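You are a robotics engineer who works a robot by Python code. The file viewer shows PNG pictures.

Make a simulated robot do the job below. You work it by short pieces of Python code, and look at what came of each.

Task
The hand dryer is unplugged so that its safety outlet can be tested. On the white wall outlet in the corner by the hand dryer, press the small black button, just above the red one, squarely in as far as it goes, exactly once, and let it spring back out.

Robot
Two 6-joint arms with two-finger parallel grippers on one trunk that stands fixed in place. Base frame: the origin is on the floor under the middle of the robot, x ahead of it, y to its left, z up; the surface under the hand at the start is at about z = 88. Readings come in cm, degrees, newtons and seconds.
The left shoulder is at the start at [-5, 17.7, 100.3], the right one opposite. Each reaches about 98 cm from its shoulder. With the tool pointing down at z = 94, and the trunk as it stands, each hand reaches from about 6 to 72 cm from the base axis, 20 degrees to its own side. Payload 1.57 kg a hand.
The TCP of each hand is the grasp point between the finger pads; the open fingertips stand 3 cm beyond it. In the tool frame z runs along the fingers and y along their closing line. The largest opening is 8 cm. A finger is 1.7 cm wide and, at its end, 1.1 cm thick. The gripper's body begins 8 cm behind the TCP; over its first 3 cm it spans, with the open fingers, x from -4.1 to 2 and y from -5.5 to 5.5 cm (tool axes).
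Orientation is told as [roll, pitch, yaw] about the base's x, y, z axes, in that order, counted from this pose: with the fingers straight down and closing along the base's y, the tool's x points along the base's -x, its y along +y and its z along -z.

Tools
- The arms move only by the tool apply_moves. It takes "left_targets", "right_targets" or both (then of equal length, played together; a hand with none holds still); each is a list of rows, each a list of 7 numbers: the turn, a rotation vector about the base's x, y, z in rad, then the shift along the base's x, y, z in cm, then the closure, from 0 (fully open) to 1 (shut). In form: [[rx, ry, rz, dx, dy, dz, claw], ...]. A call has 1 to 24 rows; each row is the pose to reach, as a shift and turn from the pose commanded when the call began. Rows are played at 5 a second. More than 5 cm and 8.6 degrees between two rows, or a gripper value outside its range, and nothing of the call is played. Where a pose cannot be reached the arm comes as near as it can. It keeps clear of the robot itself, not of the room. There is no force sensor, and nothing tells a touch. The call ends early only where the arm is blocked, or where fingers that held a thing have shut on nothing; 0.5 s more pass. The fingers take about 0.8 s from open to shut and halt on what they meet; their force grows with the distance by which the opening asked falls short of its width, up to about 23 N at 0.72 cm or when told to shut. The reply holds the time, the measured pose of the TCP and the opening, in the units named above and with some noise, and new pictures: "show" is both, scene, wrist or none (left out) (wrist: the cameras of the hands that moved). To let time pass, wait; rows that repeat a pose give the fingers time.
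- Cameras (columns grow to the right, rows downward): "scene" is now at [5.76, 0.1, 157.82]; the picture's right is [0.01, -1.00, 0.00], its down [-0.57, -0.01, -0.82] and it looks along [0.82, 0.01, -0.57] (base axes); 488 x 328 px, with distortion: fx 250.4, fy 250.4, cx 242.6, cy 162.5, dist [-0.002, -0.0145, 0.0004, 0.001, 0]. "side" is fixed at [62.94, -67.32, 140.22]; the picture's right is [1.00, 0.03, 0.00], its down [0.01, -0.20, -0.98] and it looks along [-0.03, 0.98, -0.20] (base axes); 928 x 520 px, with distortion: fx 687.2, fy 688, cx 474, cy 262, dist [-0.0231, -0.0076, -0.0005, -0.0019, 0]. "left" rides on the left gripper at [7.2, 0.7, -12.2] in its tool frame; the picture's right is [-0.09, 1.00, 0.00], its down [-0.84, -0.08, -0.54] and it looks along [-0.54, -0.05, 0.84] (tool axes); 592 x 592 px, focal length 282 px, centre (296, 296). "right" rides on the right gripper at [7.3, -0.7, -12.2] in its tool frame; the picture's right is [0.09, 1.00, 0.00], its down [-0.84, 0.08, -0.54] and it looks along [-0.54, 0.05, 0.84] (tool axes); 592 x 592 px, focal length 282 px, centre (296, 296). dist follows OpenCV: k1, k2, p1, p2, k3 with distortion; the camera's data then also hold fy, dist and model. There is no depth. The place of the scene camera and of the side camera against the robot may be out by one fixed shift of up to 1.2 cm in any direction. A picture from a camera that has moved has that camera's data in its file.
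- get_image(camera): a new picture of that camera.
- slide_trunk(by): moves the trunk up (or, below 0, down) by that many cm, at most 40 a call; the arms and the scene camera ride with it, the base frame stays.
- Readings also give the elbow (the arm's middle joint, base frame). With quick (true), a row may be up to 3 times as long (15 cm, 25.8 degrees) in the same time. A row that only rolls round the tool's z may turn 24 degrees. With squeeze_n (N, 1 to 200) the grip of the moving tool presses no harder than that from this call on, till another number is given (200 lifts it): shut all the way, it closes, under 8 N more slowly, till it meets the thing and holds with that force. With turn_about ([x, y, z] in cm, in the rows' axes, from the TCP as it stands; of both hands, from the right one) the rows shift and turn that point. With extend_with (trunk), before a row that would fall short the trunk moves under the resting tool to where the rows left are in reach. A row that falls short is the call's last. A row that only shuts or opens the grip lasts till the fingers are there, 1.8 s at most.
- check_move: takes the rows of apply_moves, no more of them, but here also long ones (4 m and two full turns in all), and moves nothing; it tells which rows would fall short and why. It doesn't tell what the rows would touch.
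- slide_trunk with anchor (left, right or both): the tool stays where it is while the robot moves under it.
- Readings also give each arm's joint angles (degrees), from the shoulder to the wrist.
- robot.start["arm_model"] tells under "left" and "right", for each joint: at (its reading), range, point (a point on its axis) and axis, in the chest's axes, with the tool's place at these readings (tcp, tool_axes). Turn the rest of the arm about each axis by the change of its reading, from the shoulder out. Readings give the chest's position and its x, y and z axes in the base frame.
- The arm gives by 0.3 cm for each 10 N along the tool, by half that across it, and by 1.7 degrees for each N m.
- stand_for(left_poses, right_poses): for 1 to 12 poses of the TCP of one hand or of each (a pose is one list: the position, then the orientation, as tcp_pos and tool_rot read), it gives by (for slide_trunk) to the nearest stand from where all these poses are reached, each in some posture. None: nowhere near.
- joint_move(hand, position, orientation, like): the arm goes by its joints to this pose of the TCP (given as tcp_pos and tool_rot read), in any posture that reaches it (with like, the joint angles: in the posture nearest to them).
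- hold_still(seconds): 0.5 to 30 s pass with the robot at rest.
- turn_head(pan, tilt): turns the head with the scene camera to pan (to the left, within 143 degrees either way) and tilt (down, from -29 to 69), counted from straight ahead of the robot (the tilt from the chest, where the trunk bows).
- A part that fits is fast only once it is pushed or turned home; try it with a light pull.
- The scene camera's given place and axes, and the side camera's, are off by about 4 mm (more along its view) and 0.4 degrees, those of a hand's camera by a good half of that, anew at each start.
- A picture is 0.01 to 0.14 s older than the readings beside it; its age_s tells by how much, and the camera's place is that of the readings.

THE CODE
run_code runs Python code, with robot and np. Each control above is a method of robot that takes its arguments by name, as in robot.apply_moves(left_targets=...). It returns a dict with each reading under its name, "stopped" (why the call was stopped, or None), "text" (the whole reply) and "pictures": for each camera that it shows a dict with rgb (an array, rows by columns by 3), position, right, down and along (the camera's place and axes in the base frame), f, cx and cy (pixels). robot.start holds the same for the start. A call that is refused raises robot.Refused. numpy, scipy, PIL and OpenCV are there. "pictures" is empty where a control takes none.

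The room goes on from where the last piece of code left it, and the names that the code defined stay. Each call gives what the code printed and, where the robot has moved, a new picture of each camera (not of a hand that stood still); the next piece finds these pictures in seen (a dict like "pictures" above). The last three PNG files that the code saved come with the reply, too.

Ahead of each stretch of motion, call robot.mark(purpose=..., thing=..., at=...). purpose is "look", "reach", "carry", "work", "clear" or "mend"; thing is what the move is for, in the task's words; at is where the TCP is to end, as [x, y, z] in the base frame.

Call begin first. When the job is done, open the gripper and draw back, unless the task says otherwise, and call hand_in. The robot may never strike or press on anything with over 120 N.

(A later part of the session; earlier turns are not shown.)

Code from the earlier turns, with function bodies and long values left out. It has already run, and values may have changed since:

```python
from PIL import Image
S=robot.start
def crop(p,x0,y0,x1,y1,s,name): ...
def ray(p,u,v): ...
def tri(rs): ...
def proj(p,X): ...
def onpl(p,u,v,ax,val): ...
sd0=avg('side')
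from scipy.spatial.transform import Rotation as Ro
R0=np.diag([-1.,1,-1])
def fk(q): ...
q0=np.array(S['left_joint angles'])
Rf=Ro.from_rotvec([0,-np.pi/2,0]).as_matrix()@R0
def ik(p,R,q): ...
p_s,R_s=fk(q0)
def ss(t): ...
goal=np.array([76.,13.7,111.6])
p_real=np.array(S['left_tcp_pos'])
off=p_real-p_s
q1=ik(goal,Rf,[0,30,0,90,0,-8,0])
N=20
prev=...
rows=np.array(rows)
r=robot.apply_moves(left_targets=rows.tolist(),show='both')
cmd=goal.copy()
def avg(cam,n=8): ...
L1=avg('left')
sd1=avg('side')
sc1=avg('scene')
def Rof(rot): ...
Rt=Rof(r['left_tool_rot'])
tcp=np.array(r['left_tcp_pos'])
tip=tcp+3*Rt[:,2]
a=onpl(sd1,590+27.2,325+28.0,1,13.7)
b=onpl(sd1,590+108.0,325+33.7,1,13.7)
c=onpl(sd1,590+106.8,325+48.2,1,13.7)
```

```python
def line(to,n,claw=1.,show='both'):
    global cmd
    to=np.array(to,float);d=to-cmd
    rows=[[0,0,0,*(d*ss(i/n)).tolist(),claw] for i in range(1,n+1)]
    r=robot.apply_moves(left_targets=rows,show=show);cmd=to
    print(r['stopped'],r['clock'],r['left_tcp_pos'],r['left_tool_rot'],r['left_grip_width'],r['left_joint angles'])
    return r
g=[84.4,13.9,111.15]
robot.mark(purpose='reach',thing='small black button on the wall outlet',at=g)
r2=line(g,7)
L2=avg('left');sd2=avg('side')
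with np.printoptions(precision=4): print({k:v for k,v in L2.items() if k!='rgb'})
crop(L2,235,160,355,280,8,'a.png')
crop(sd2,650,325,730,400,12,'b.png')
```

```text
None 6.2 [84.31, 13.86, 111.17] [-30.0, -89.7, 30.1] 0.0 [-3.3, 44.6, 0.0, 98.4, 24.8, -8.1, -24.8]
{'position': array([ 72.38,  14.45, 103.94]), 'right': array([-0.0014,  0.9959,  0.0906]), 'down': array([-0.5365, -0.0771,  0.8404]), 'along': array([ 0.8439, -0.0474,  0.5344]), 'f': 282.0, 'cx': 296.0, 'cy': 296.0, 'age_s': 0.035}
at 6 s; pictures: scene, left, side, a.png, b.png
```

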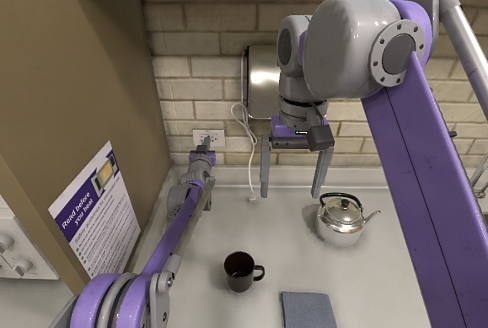

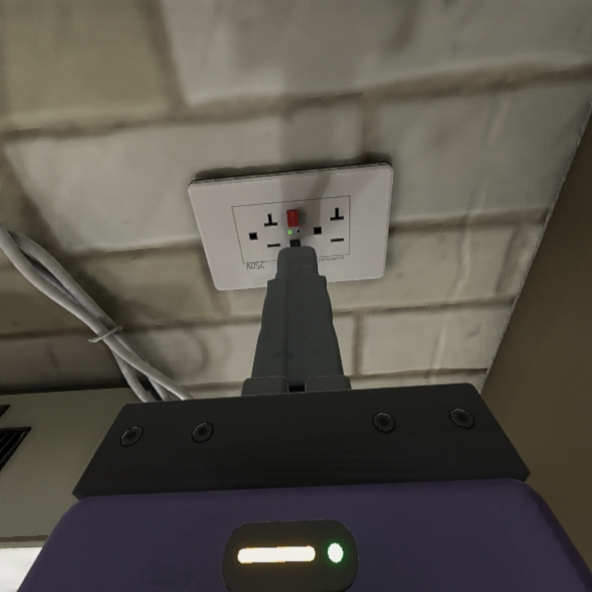

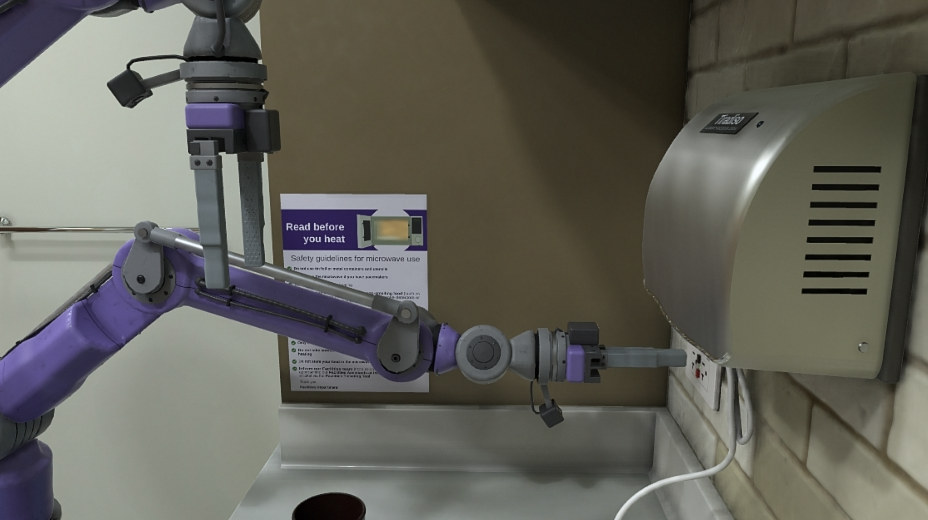

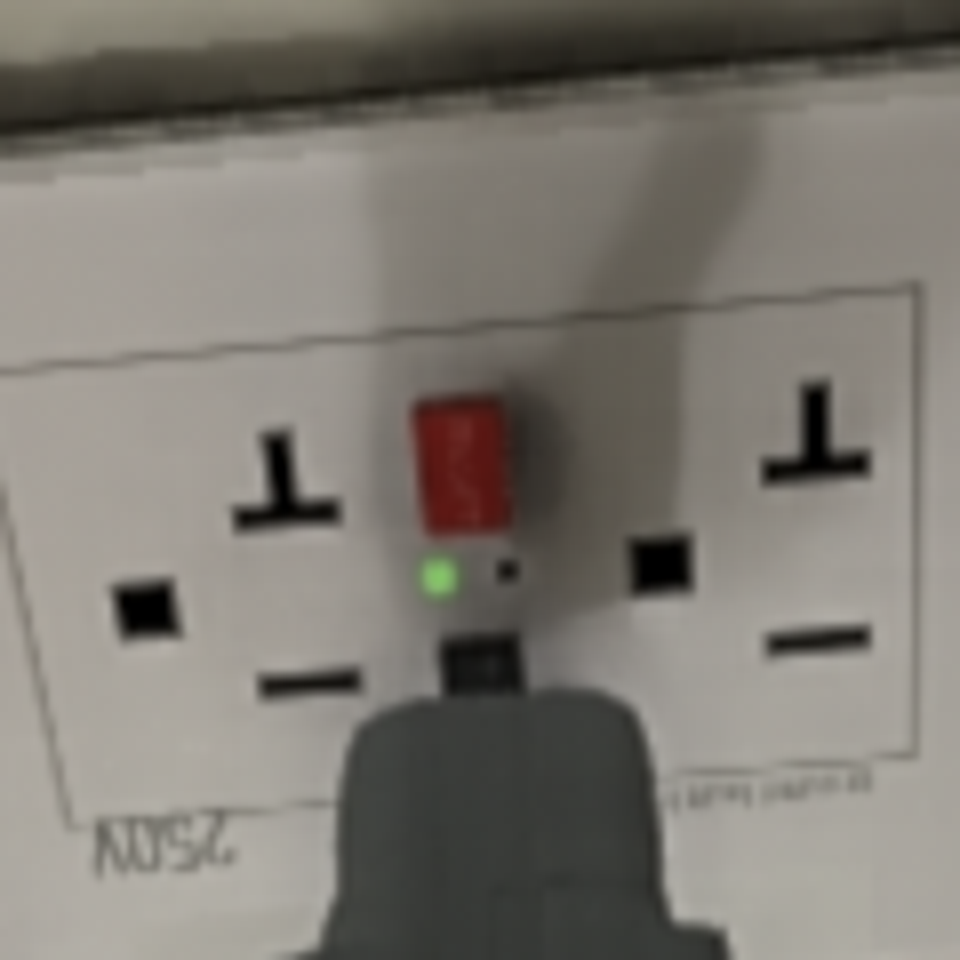

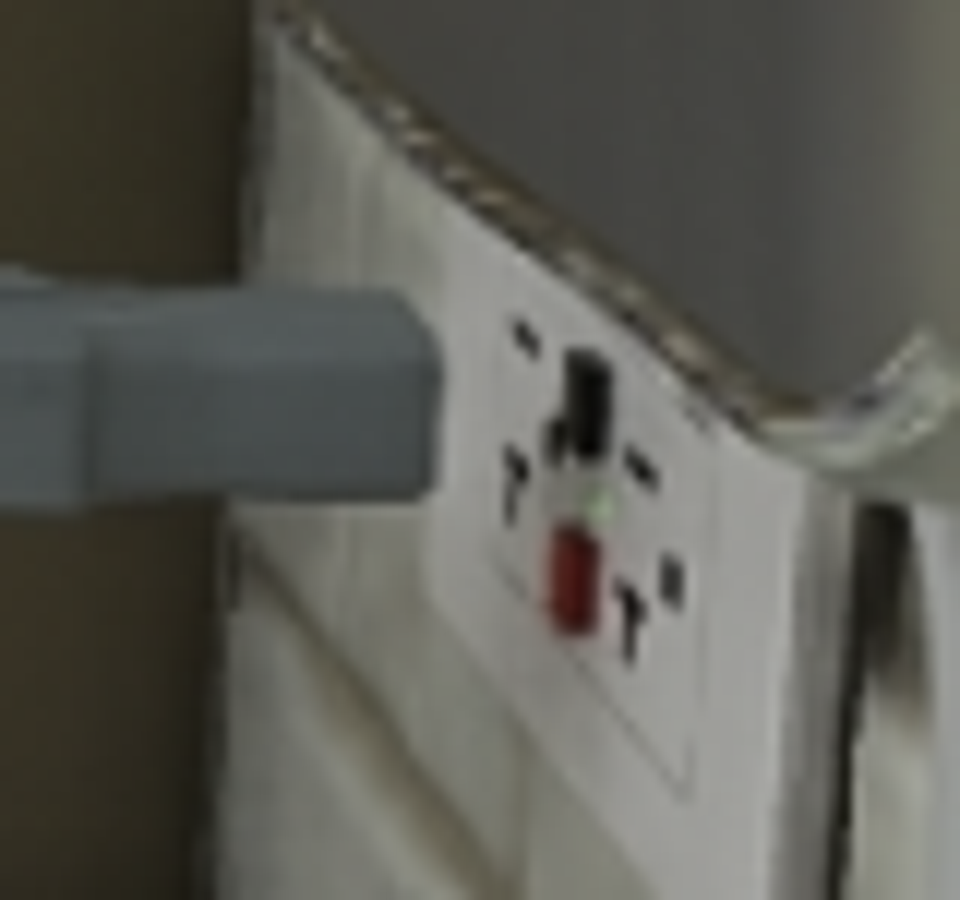

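```python
f1=lambda u,v:ray(L1,245+u/10,160+v/10)
f2=lambda u,v:ray(L2,235+u/8,160+v/8)
for n,a,b in[('sqA',(212,360),(146,609)),('sqB',(677,317),(661,564)),('led',(477,328),(439,577)),('slotA',(359,433),(310,684)),('slotB',(820,390),(818,641)),('red top',(502,283),(468,534)),('black low',(512,386),(480,636)),('corner',(906,52),(919,285))]:
    print(n,tri([f1(*a),f2(*b)]))
print('tip edge',onpl(L2,235+497/8,160+693/8,0,87.42))
a=onpl(sd2,650+424/12,325+395/12,1,13.9);b=onpl(sd2,650+575/12,325+404/12,1,13.7);c=onpl(sd2,650+599/12,325+404/12,1,13.7)
print(b-a,c-a)
```

```text
sqA (array([ 89.63,  11.19, 110.11]), [0.02, 0.02])
sqB (array([ 89.75,  15.31, 110.15]), [0.02, 0.02])
led (array([ 89.62,  13.55, 110.05]), [0.02, 0.02])
slotA (array([ 89.63,  12.41, 110.86]), [0.01, 0.01])
slotB (array([ 89.66,  16.53, 110.87]), [0.02, 0.02])
red top (array([ 89.41,  13.81, 109.65]), [0.01, 0.01])
black low (array([ 89.66,  13.81, 110.58]), [0.01, 0.01])
corner (array([ 89.99,  17.37, 108.23]), [0.02, 0.02])
tip edge [ 87.42  13.97 110.16]
[ 1.5  -0.2  -0.02] [ 1.74 -0.2  -0.01]
at 6 s; pictures: none, as the robot has not moved
```

```python
g=[86.7,13.9,111.15]
robot.mark(purpose='work',thing='small black button on the wall outlet',at=g)
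r3=line(g,8)
L3=avg('left',4);sd3=avg('side',4)
with np.printoptions(precision=4): print({k:v for k,v in L3.items() if k!='rgb'})
crop(L3,235,160,355,280,8,'a.png')
crop(sd3,650,325,730,400,12,'b.png')
```

```text
None 8.1 [86.12, 13.96, 111.16] [-42.8, -89.9, 42.7] 0.0 [-3.1, 48.7, 0.0, 94.9, 22.0, -8.0, -22.0]
{'position': array([ 74.06,  14.62, 103.96]), 'right': array([0.0019, 0.996 , 0.0902]), 'down': array([-0.5403, -0.0749,  0.8381]), 'along': array([ 0.8414, -0.0503,  0.538 ]), 'f': 282.0, 'cx': 296.0, 'cy': 296.0, 'age_s': 0.038}
at 8 s; pictures: scene, left, side, a.png, b.png
```

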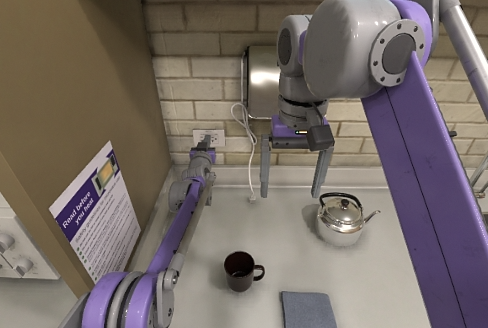

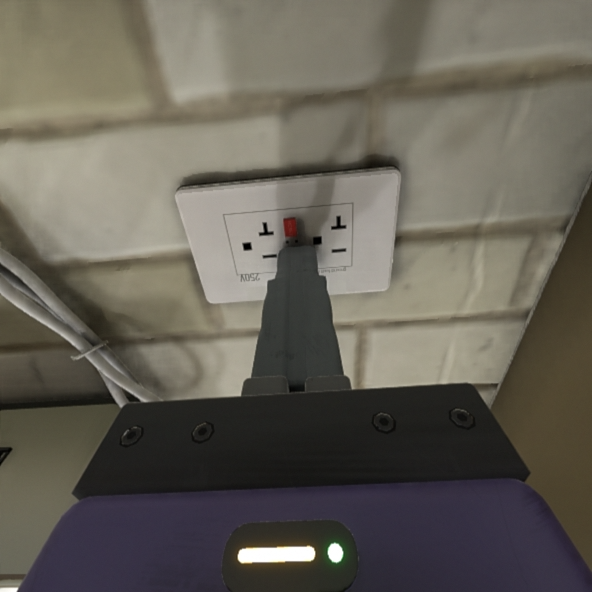

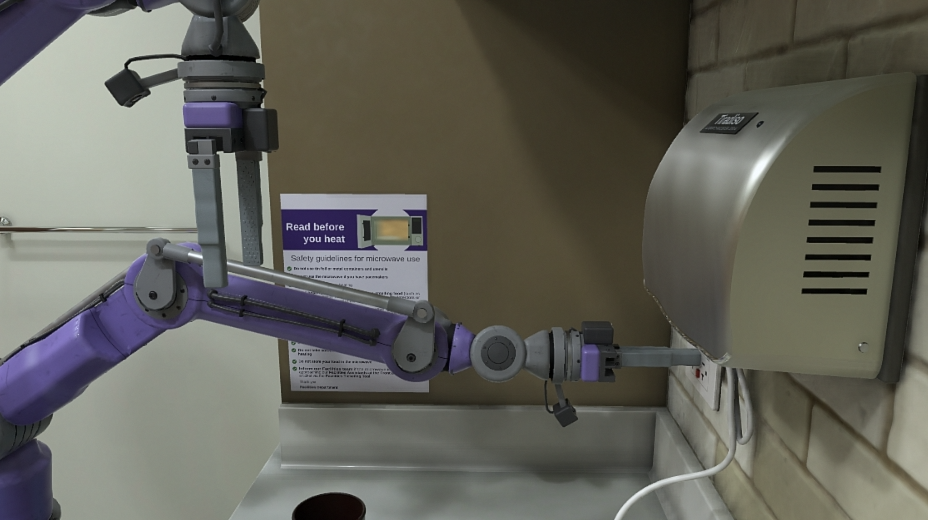

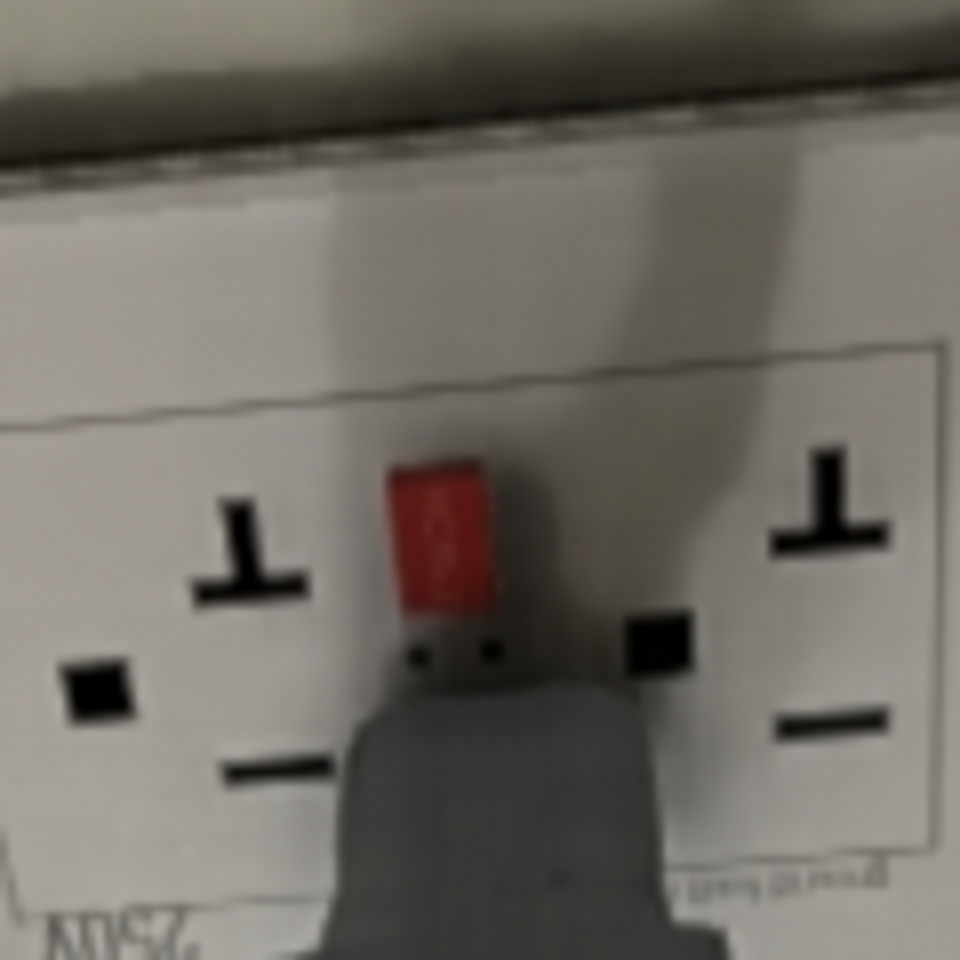

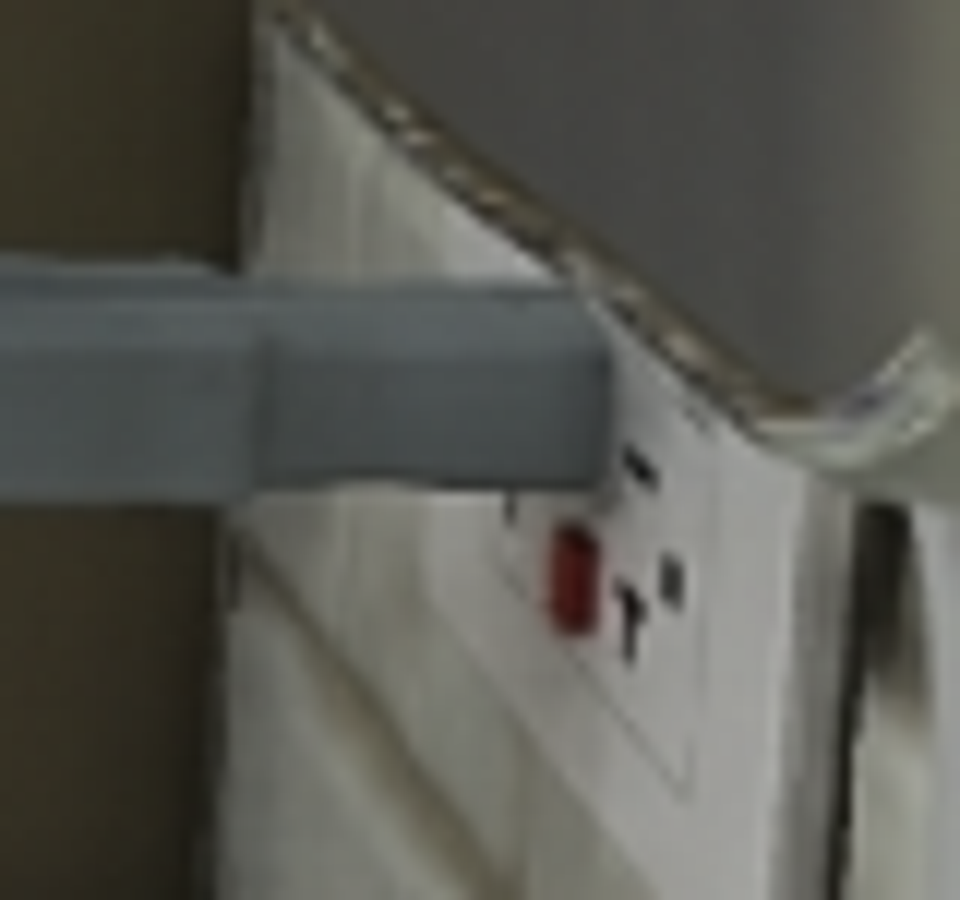

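```python
g=np.array([71.,13.9,111.15])
robot.mark(purpose='clear',thing='small black button on the wall outlet',at=g.tolist())
n=10;d=g-cmd
rows=[[0,0,0,*(d*ss(i/n)).tolist(),float(np.clip(1-(i-3)/6,0,1))] for i in range(1,n+1)]
r4=robot.apply_moves(left_targets=rows,show='both');cmd=g;print(r4['text'])
L4=avg('left');sd4=avg('side')
crop(L4,245,145,345,235,10,'a.png')
Image.fromarray(np.hstack([sd0['rgb'][345:390,680:720],sd4['rgb'][345:390,680:720]])).resize((80*16,45*16),Image.BICUBIC).save('b.png')
```

```text
clock: 10.5
left_tcp_pos: [70.94, 14.06, 111.31]
left_tool_rot: [-65.8, -89.9, 65.6]
left_grip_width: 8.01
left_joint angles: [-3.9, 23.2, 0.0, 115.3, 26.9, -8.5, -27.1]
left_elbow: [12.66, 16.59, 129.95]
right_tcp_pos: [40.66, -8.13, 129.14]
right_tool_rot: [0.1, 0.0, -0.1]
right_grip_width: 7.98
right_joint angles: [-14.0, 13.0, 0.0, 43.6, -1.9, 82.6, 14.1]
right_elbow: [6.77, -15.68, 132.62]
left joints allow a turn about the tool's z of: [150.0, -200.0]
trunk travel left (down, up): [-28.5, 4.3]
chest position: [-7.96, -0.01, 100.65]
chest axes: [[0.9912, 0.0, -0.1327], [0.0, 1.0, 0.0], [0.1327, 0.0, 0.9912]]
head pan, tilt: [0.6, 34.7]
at 11 s; pictures: scene, left, side, a.png, b.png
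```

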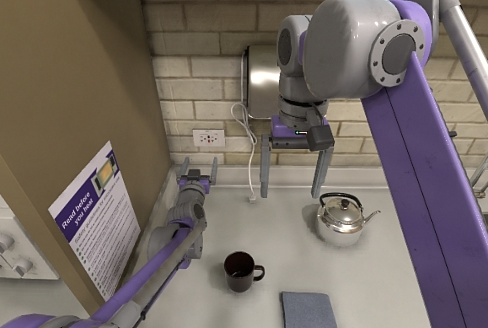

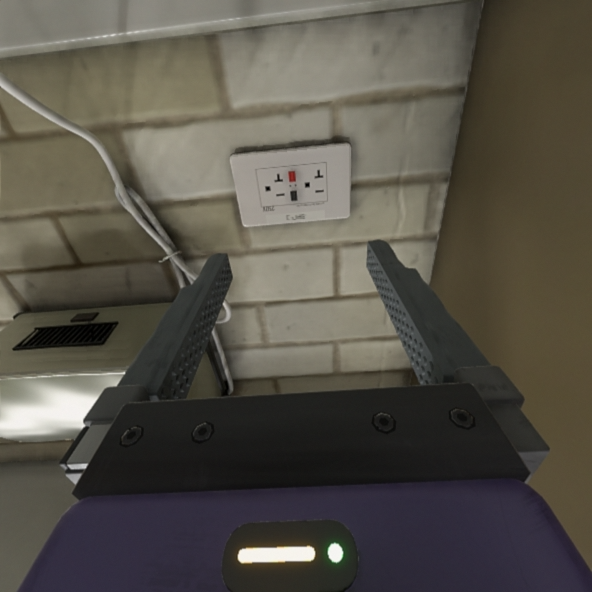

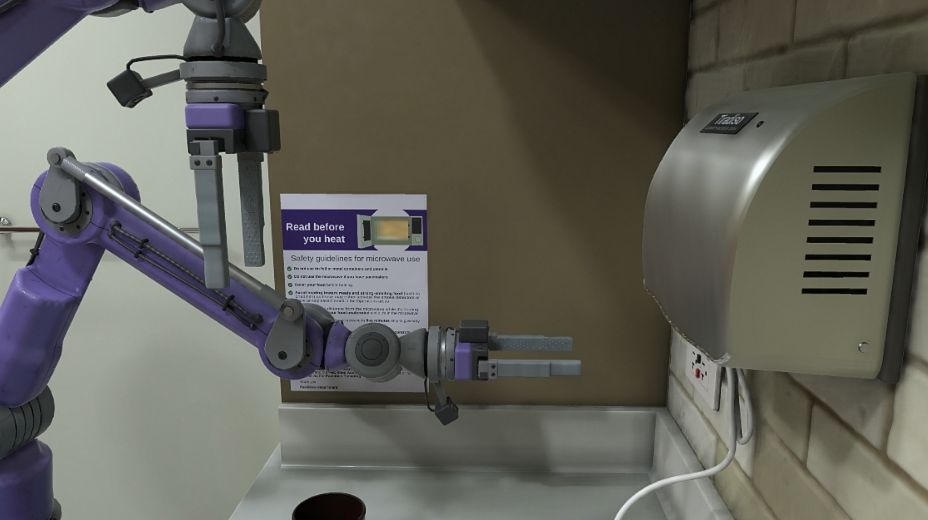

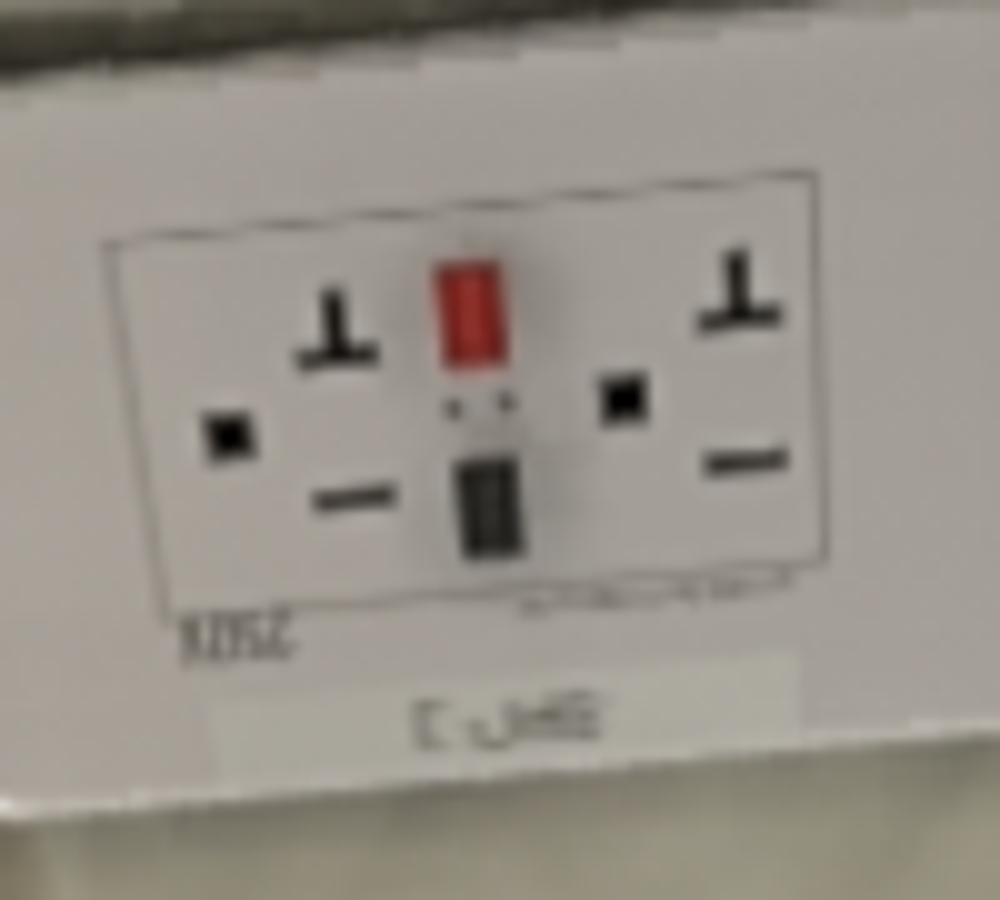

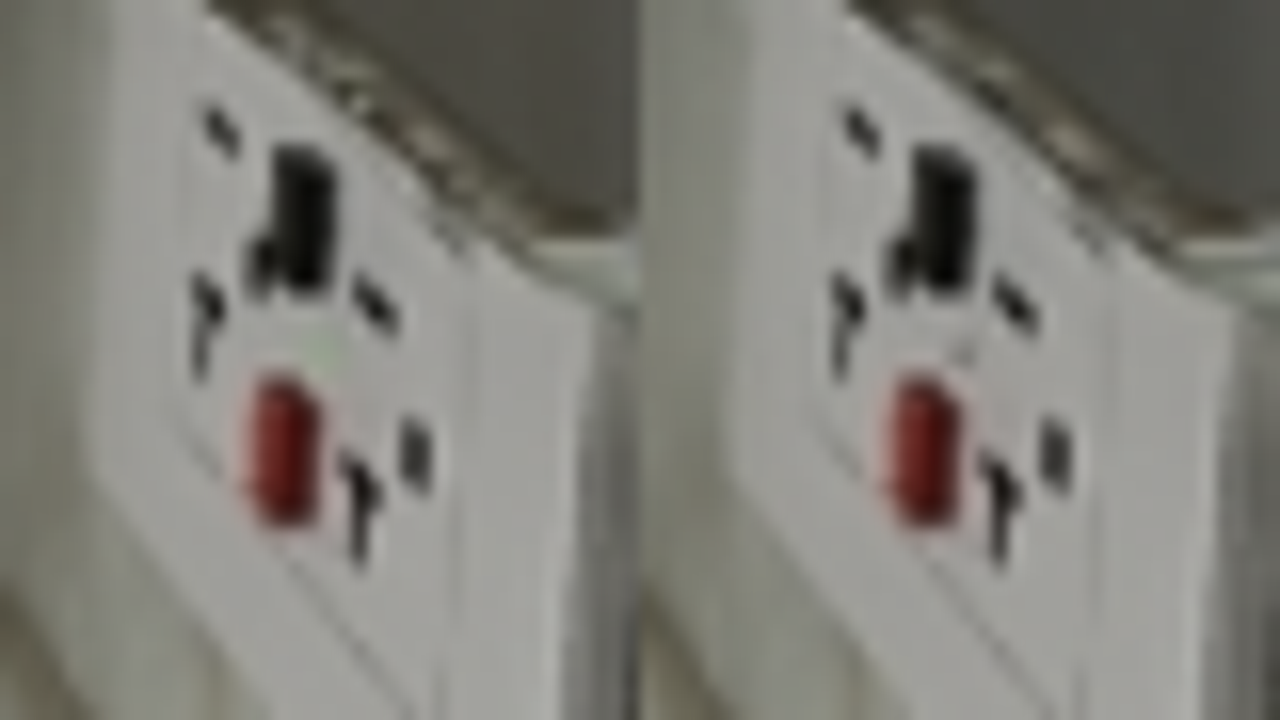

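Request:
hand_in()

```text
Handed in.
```

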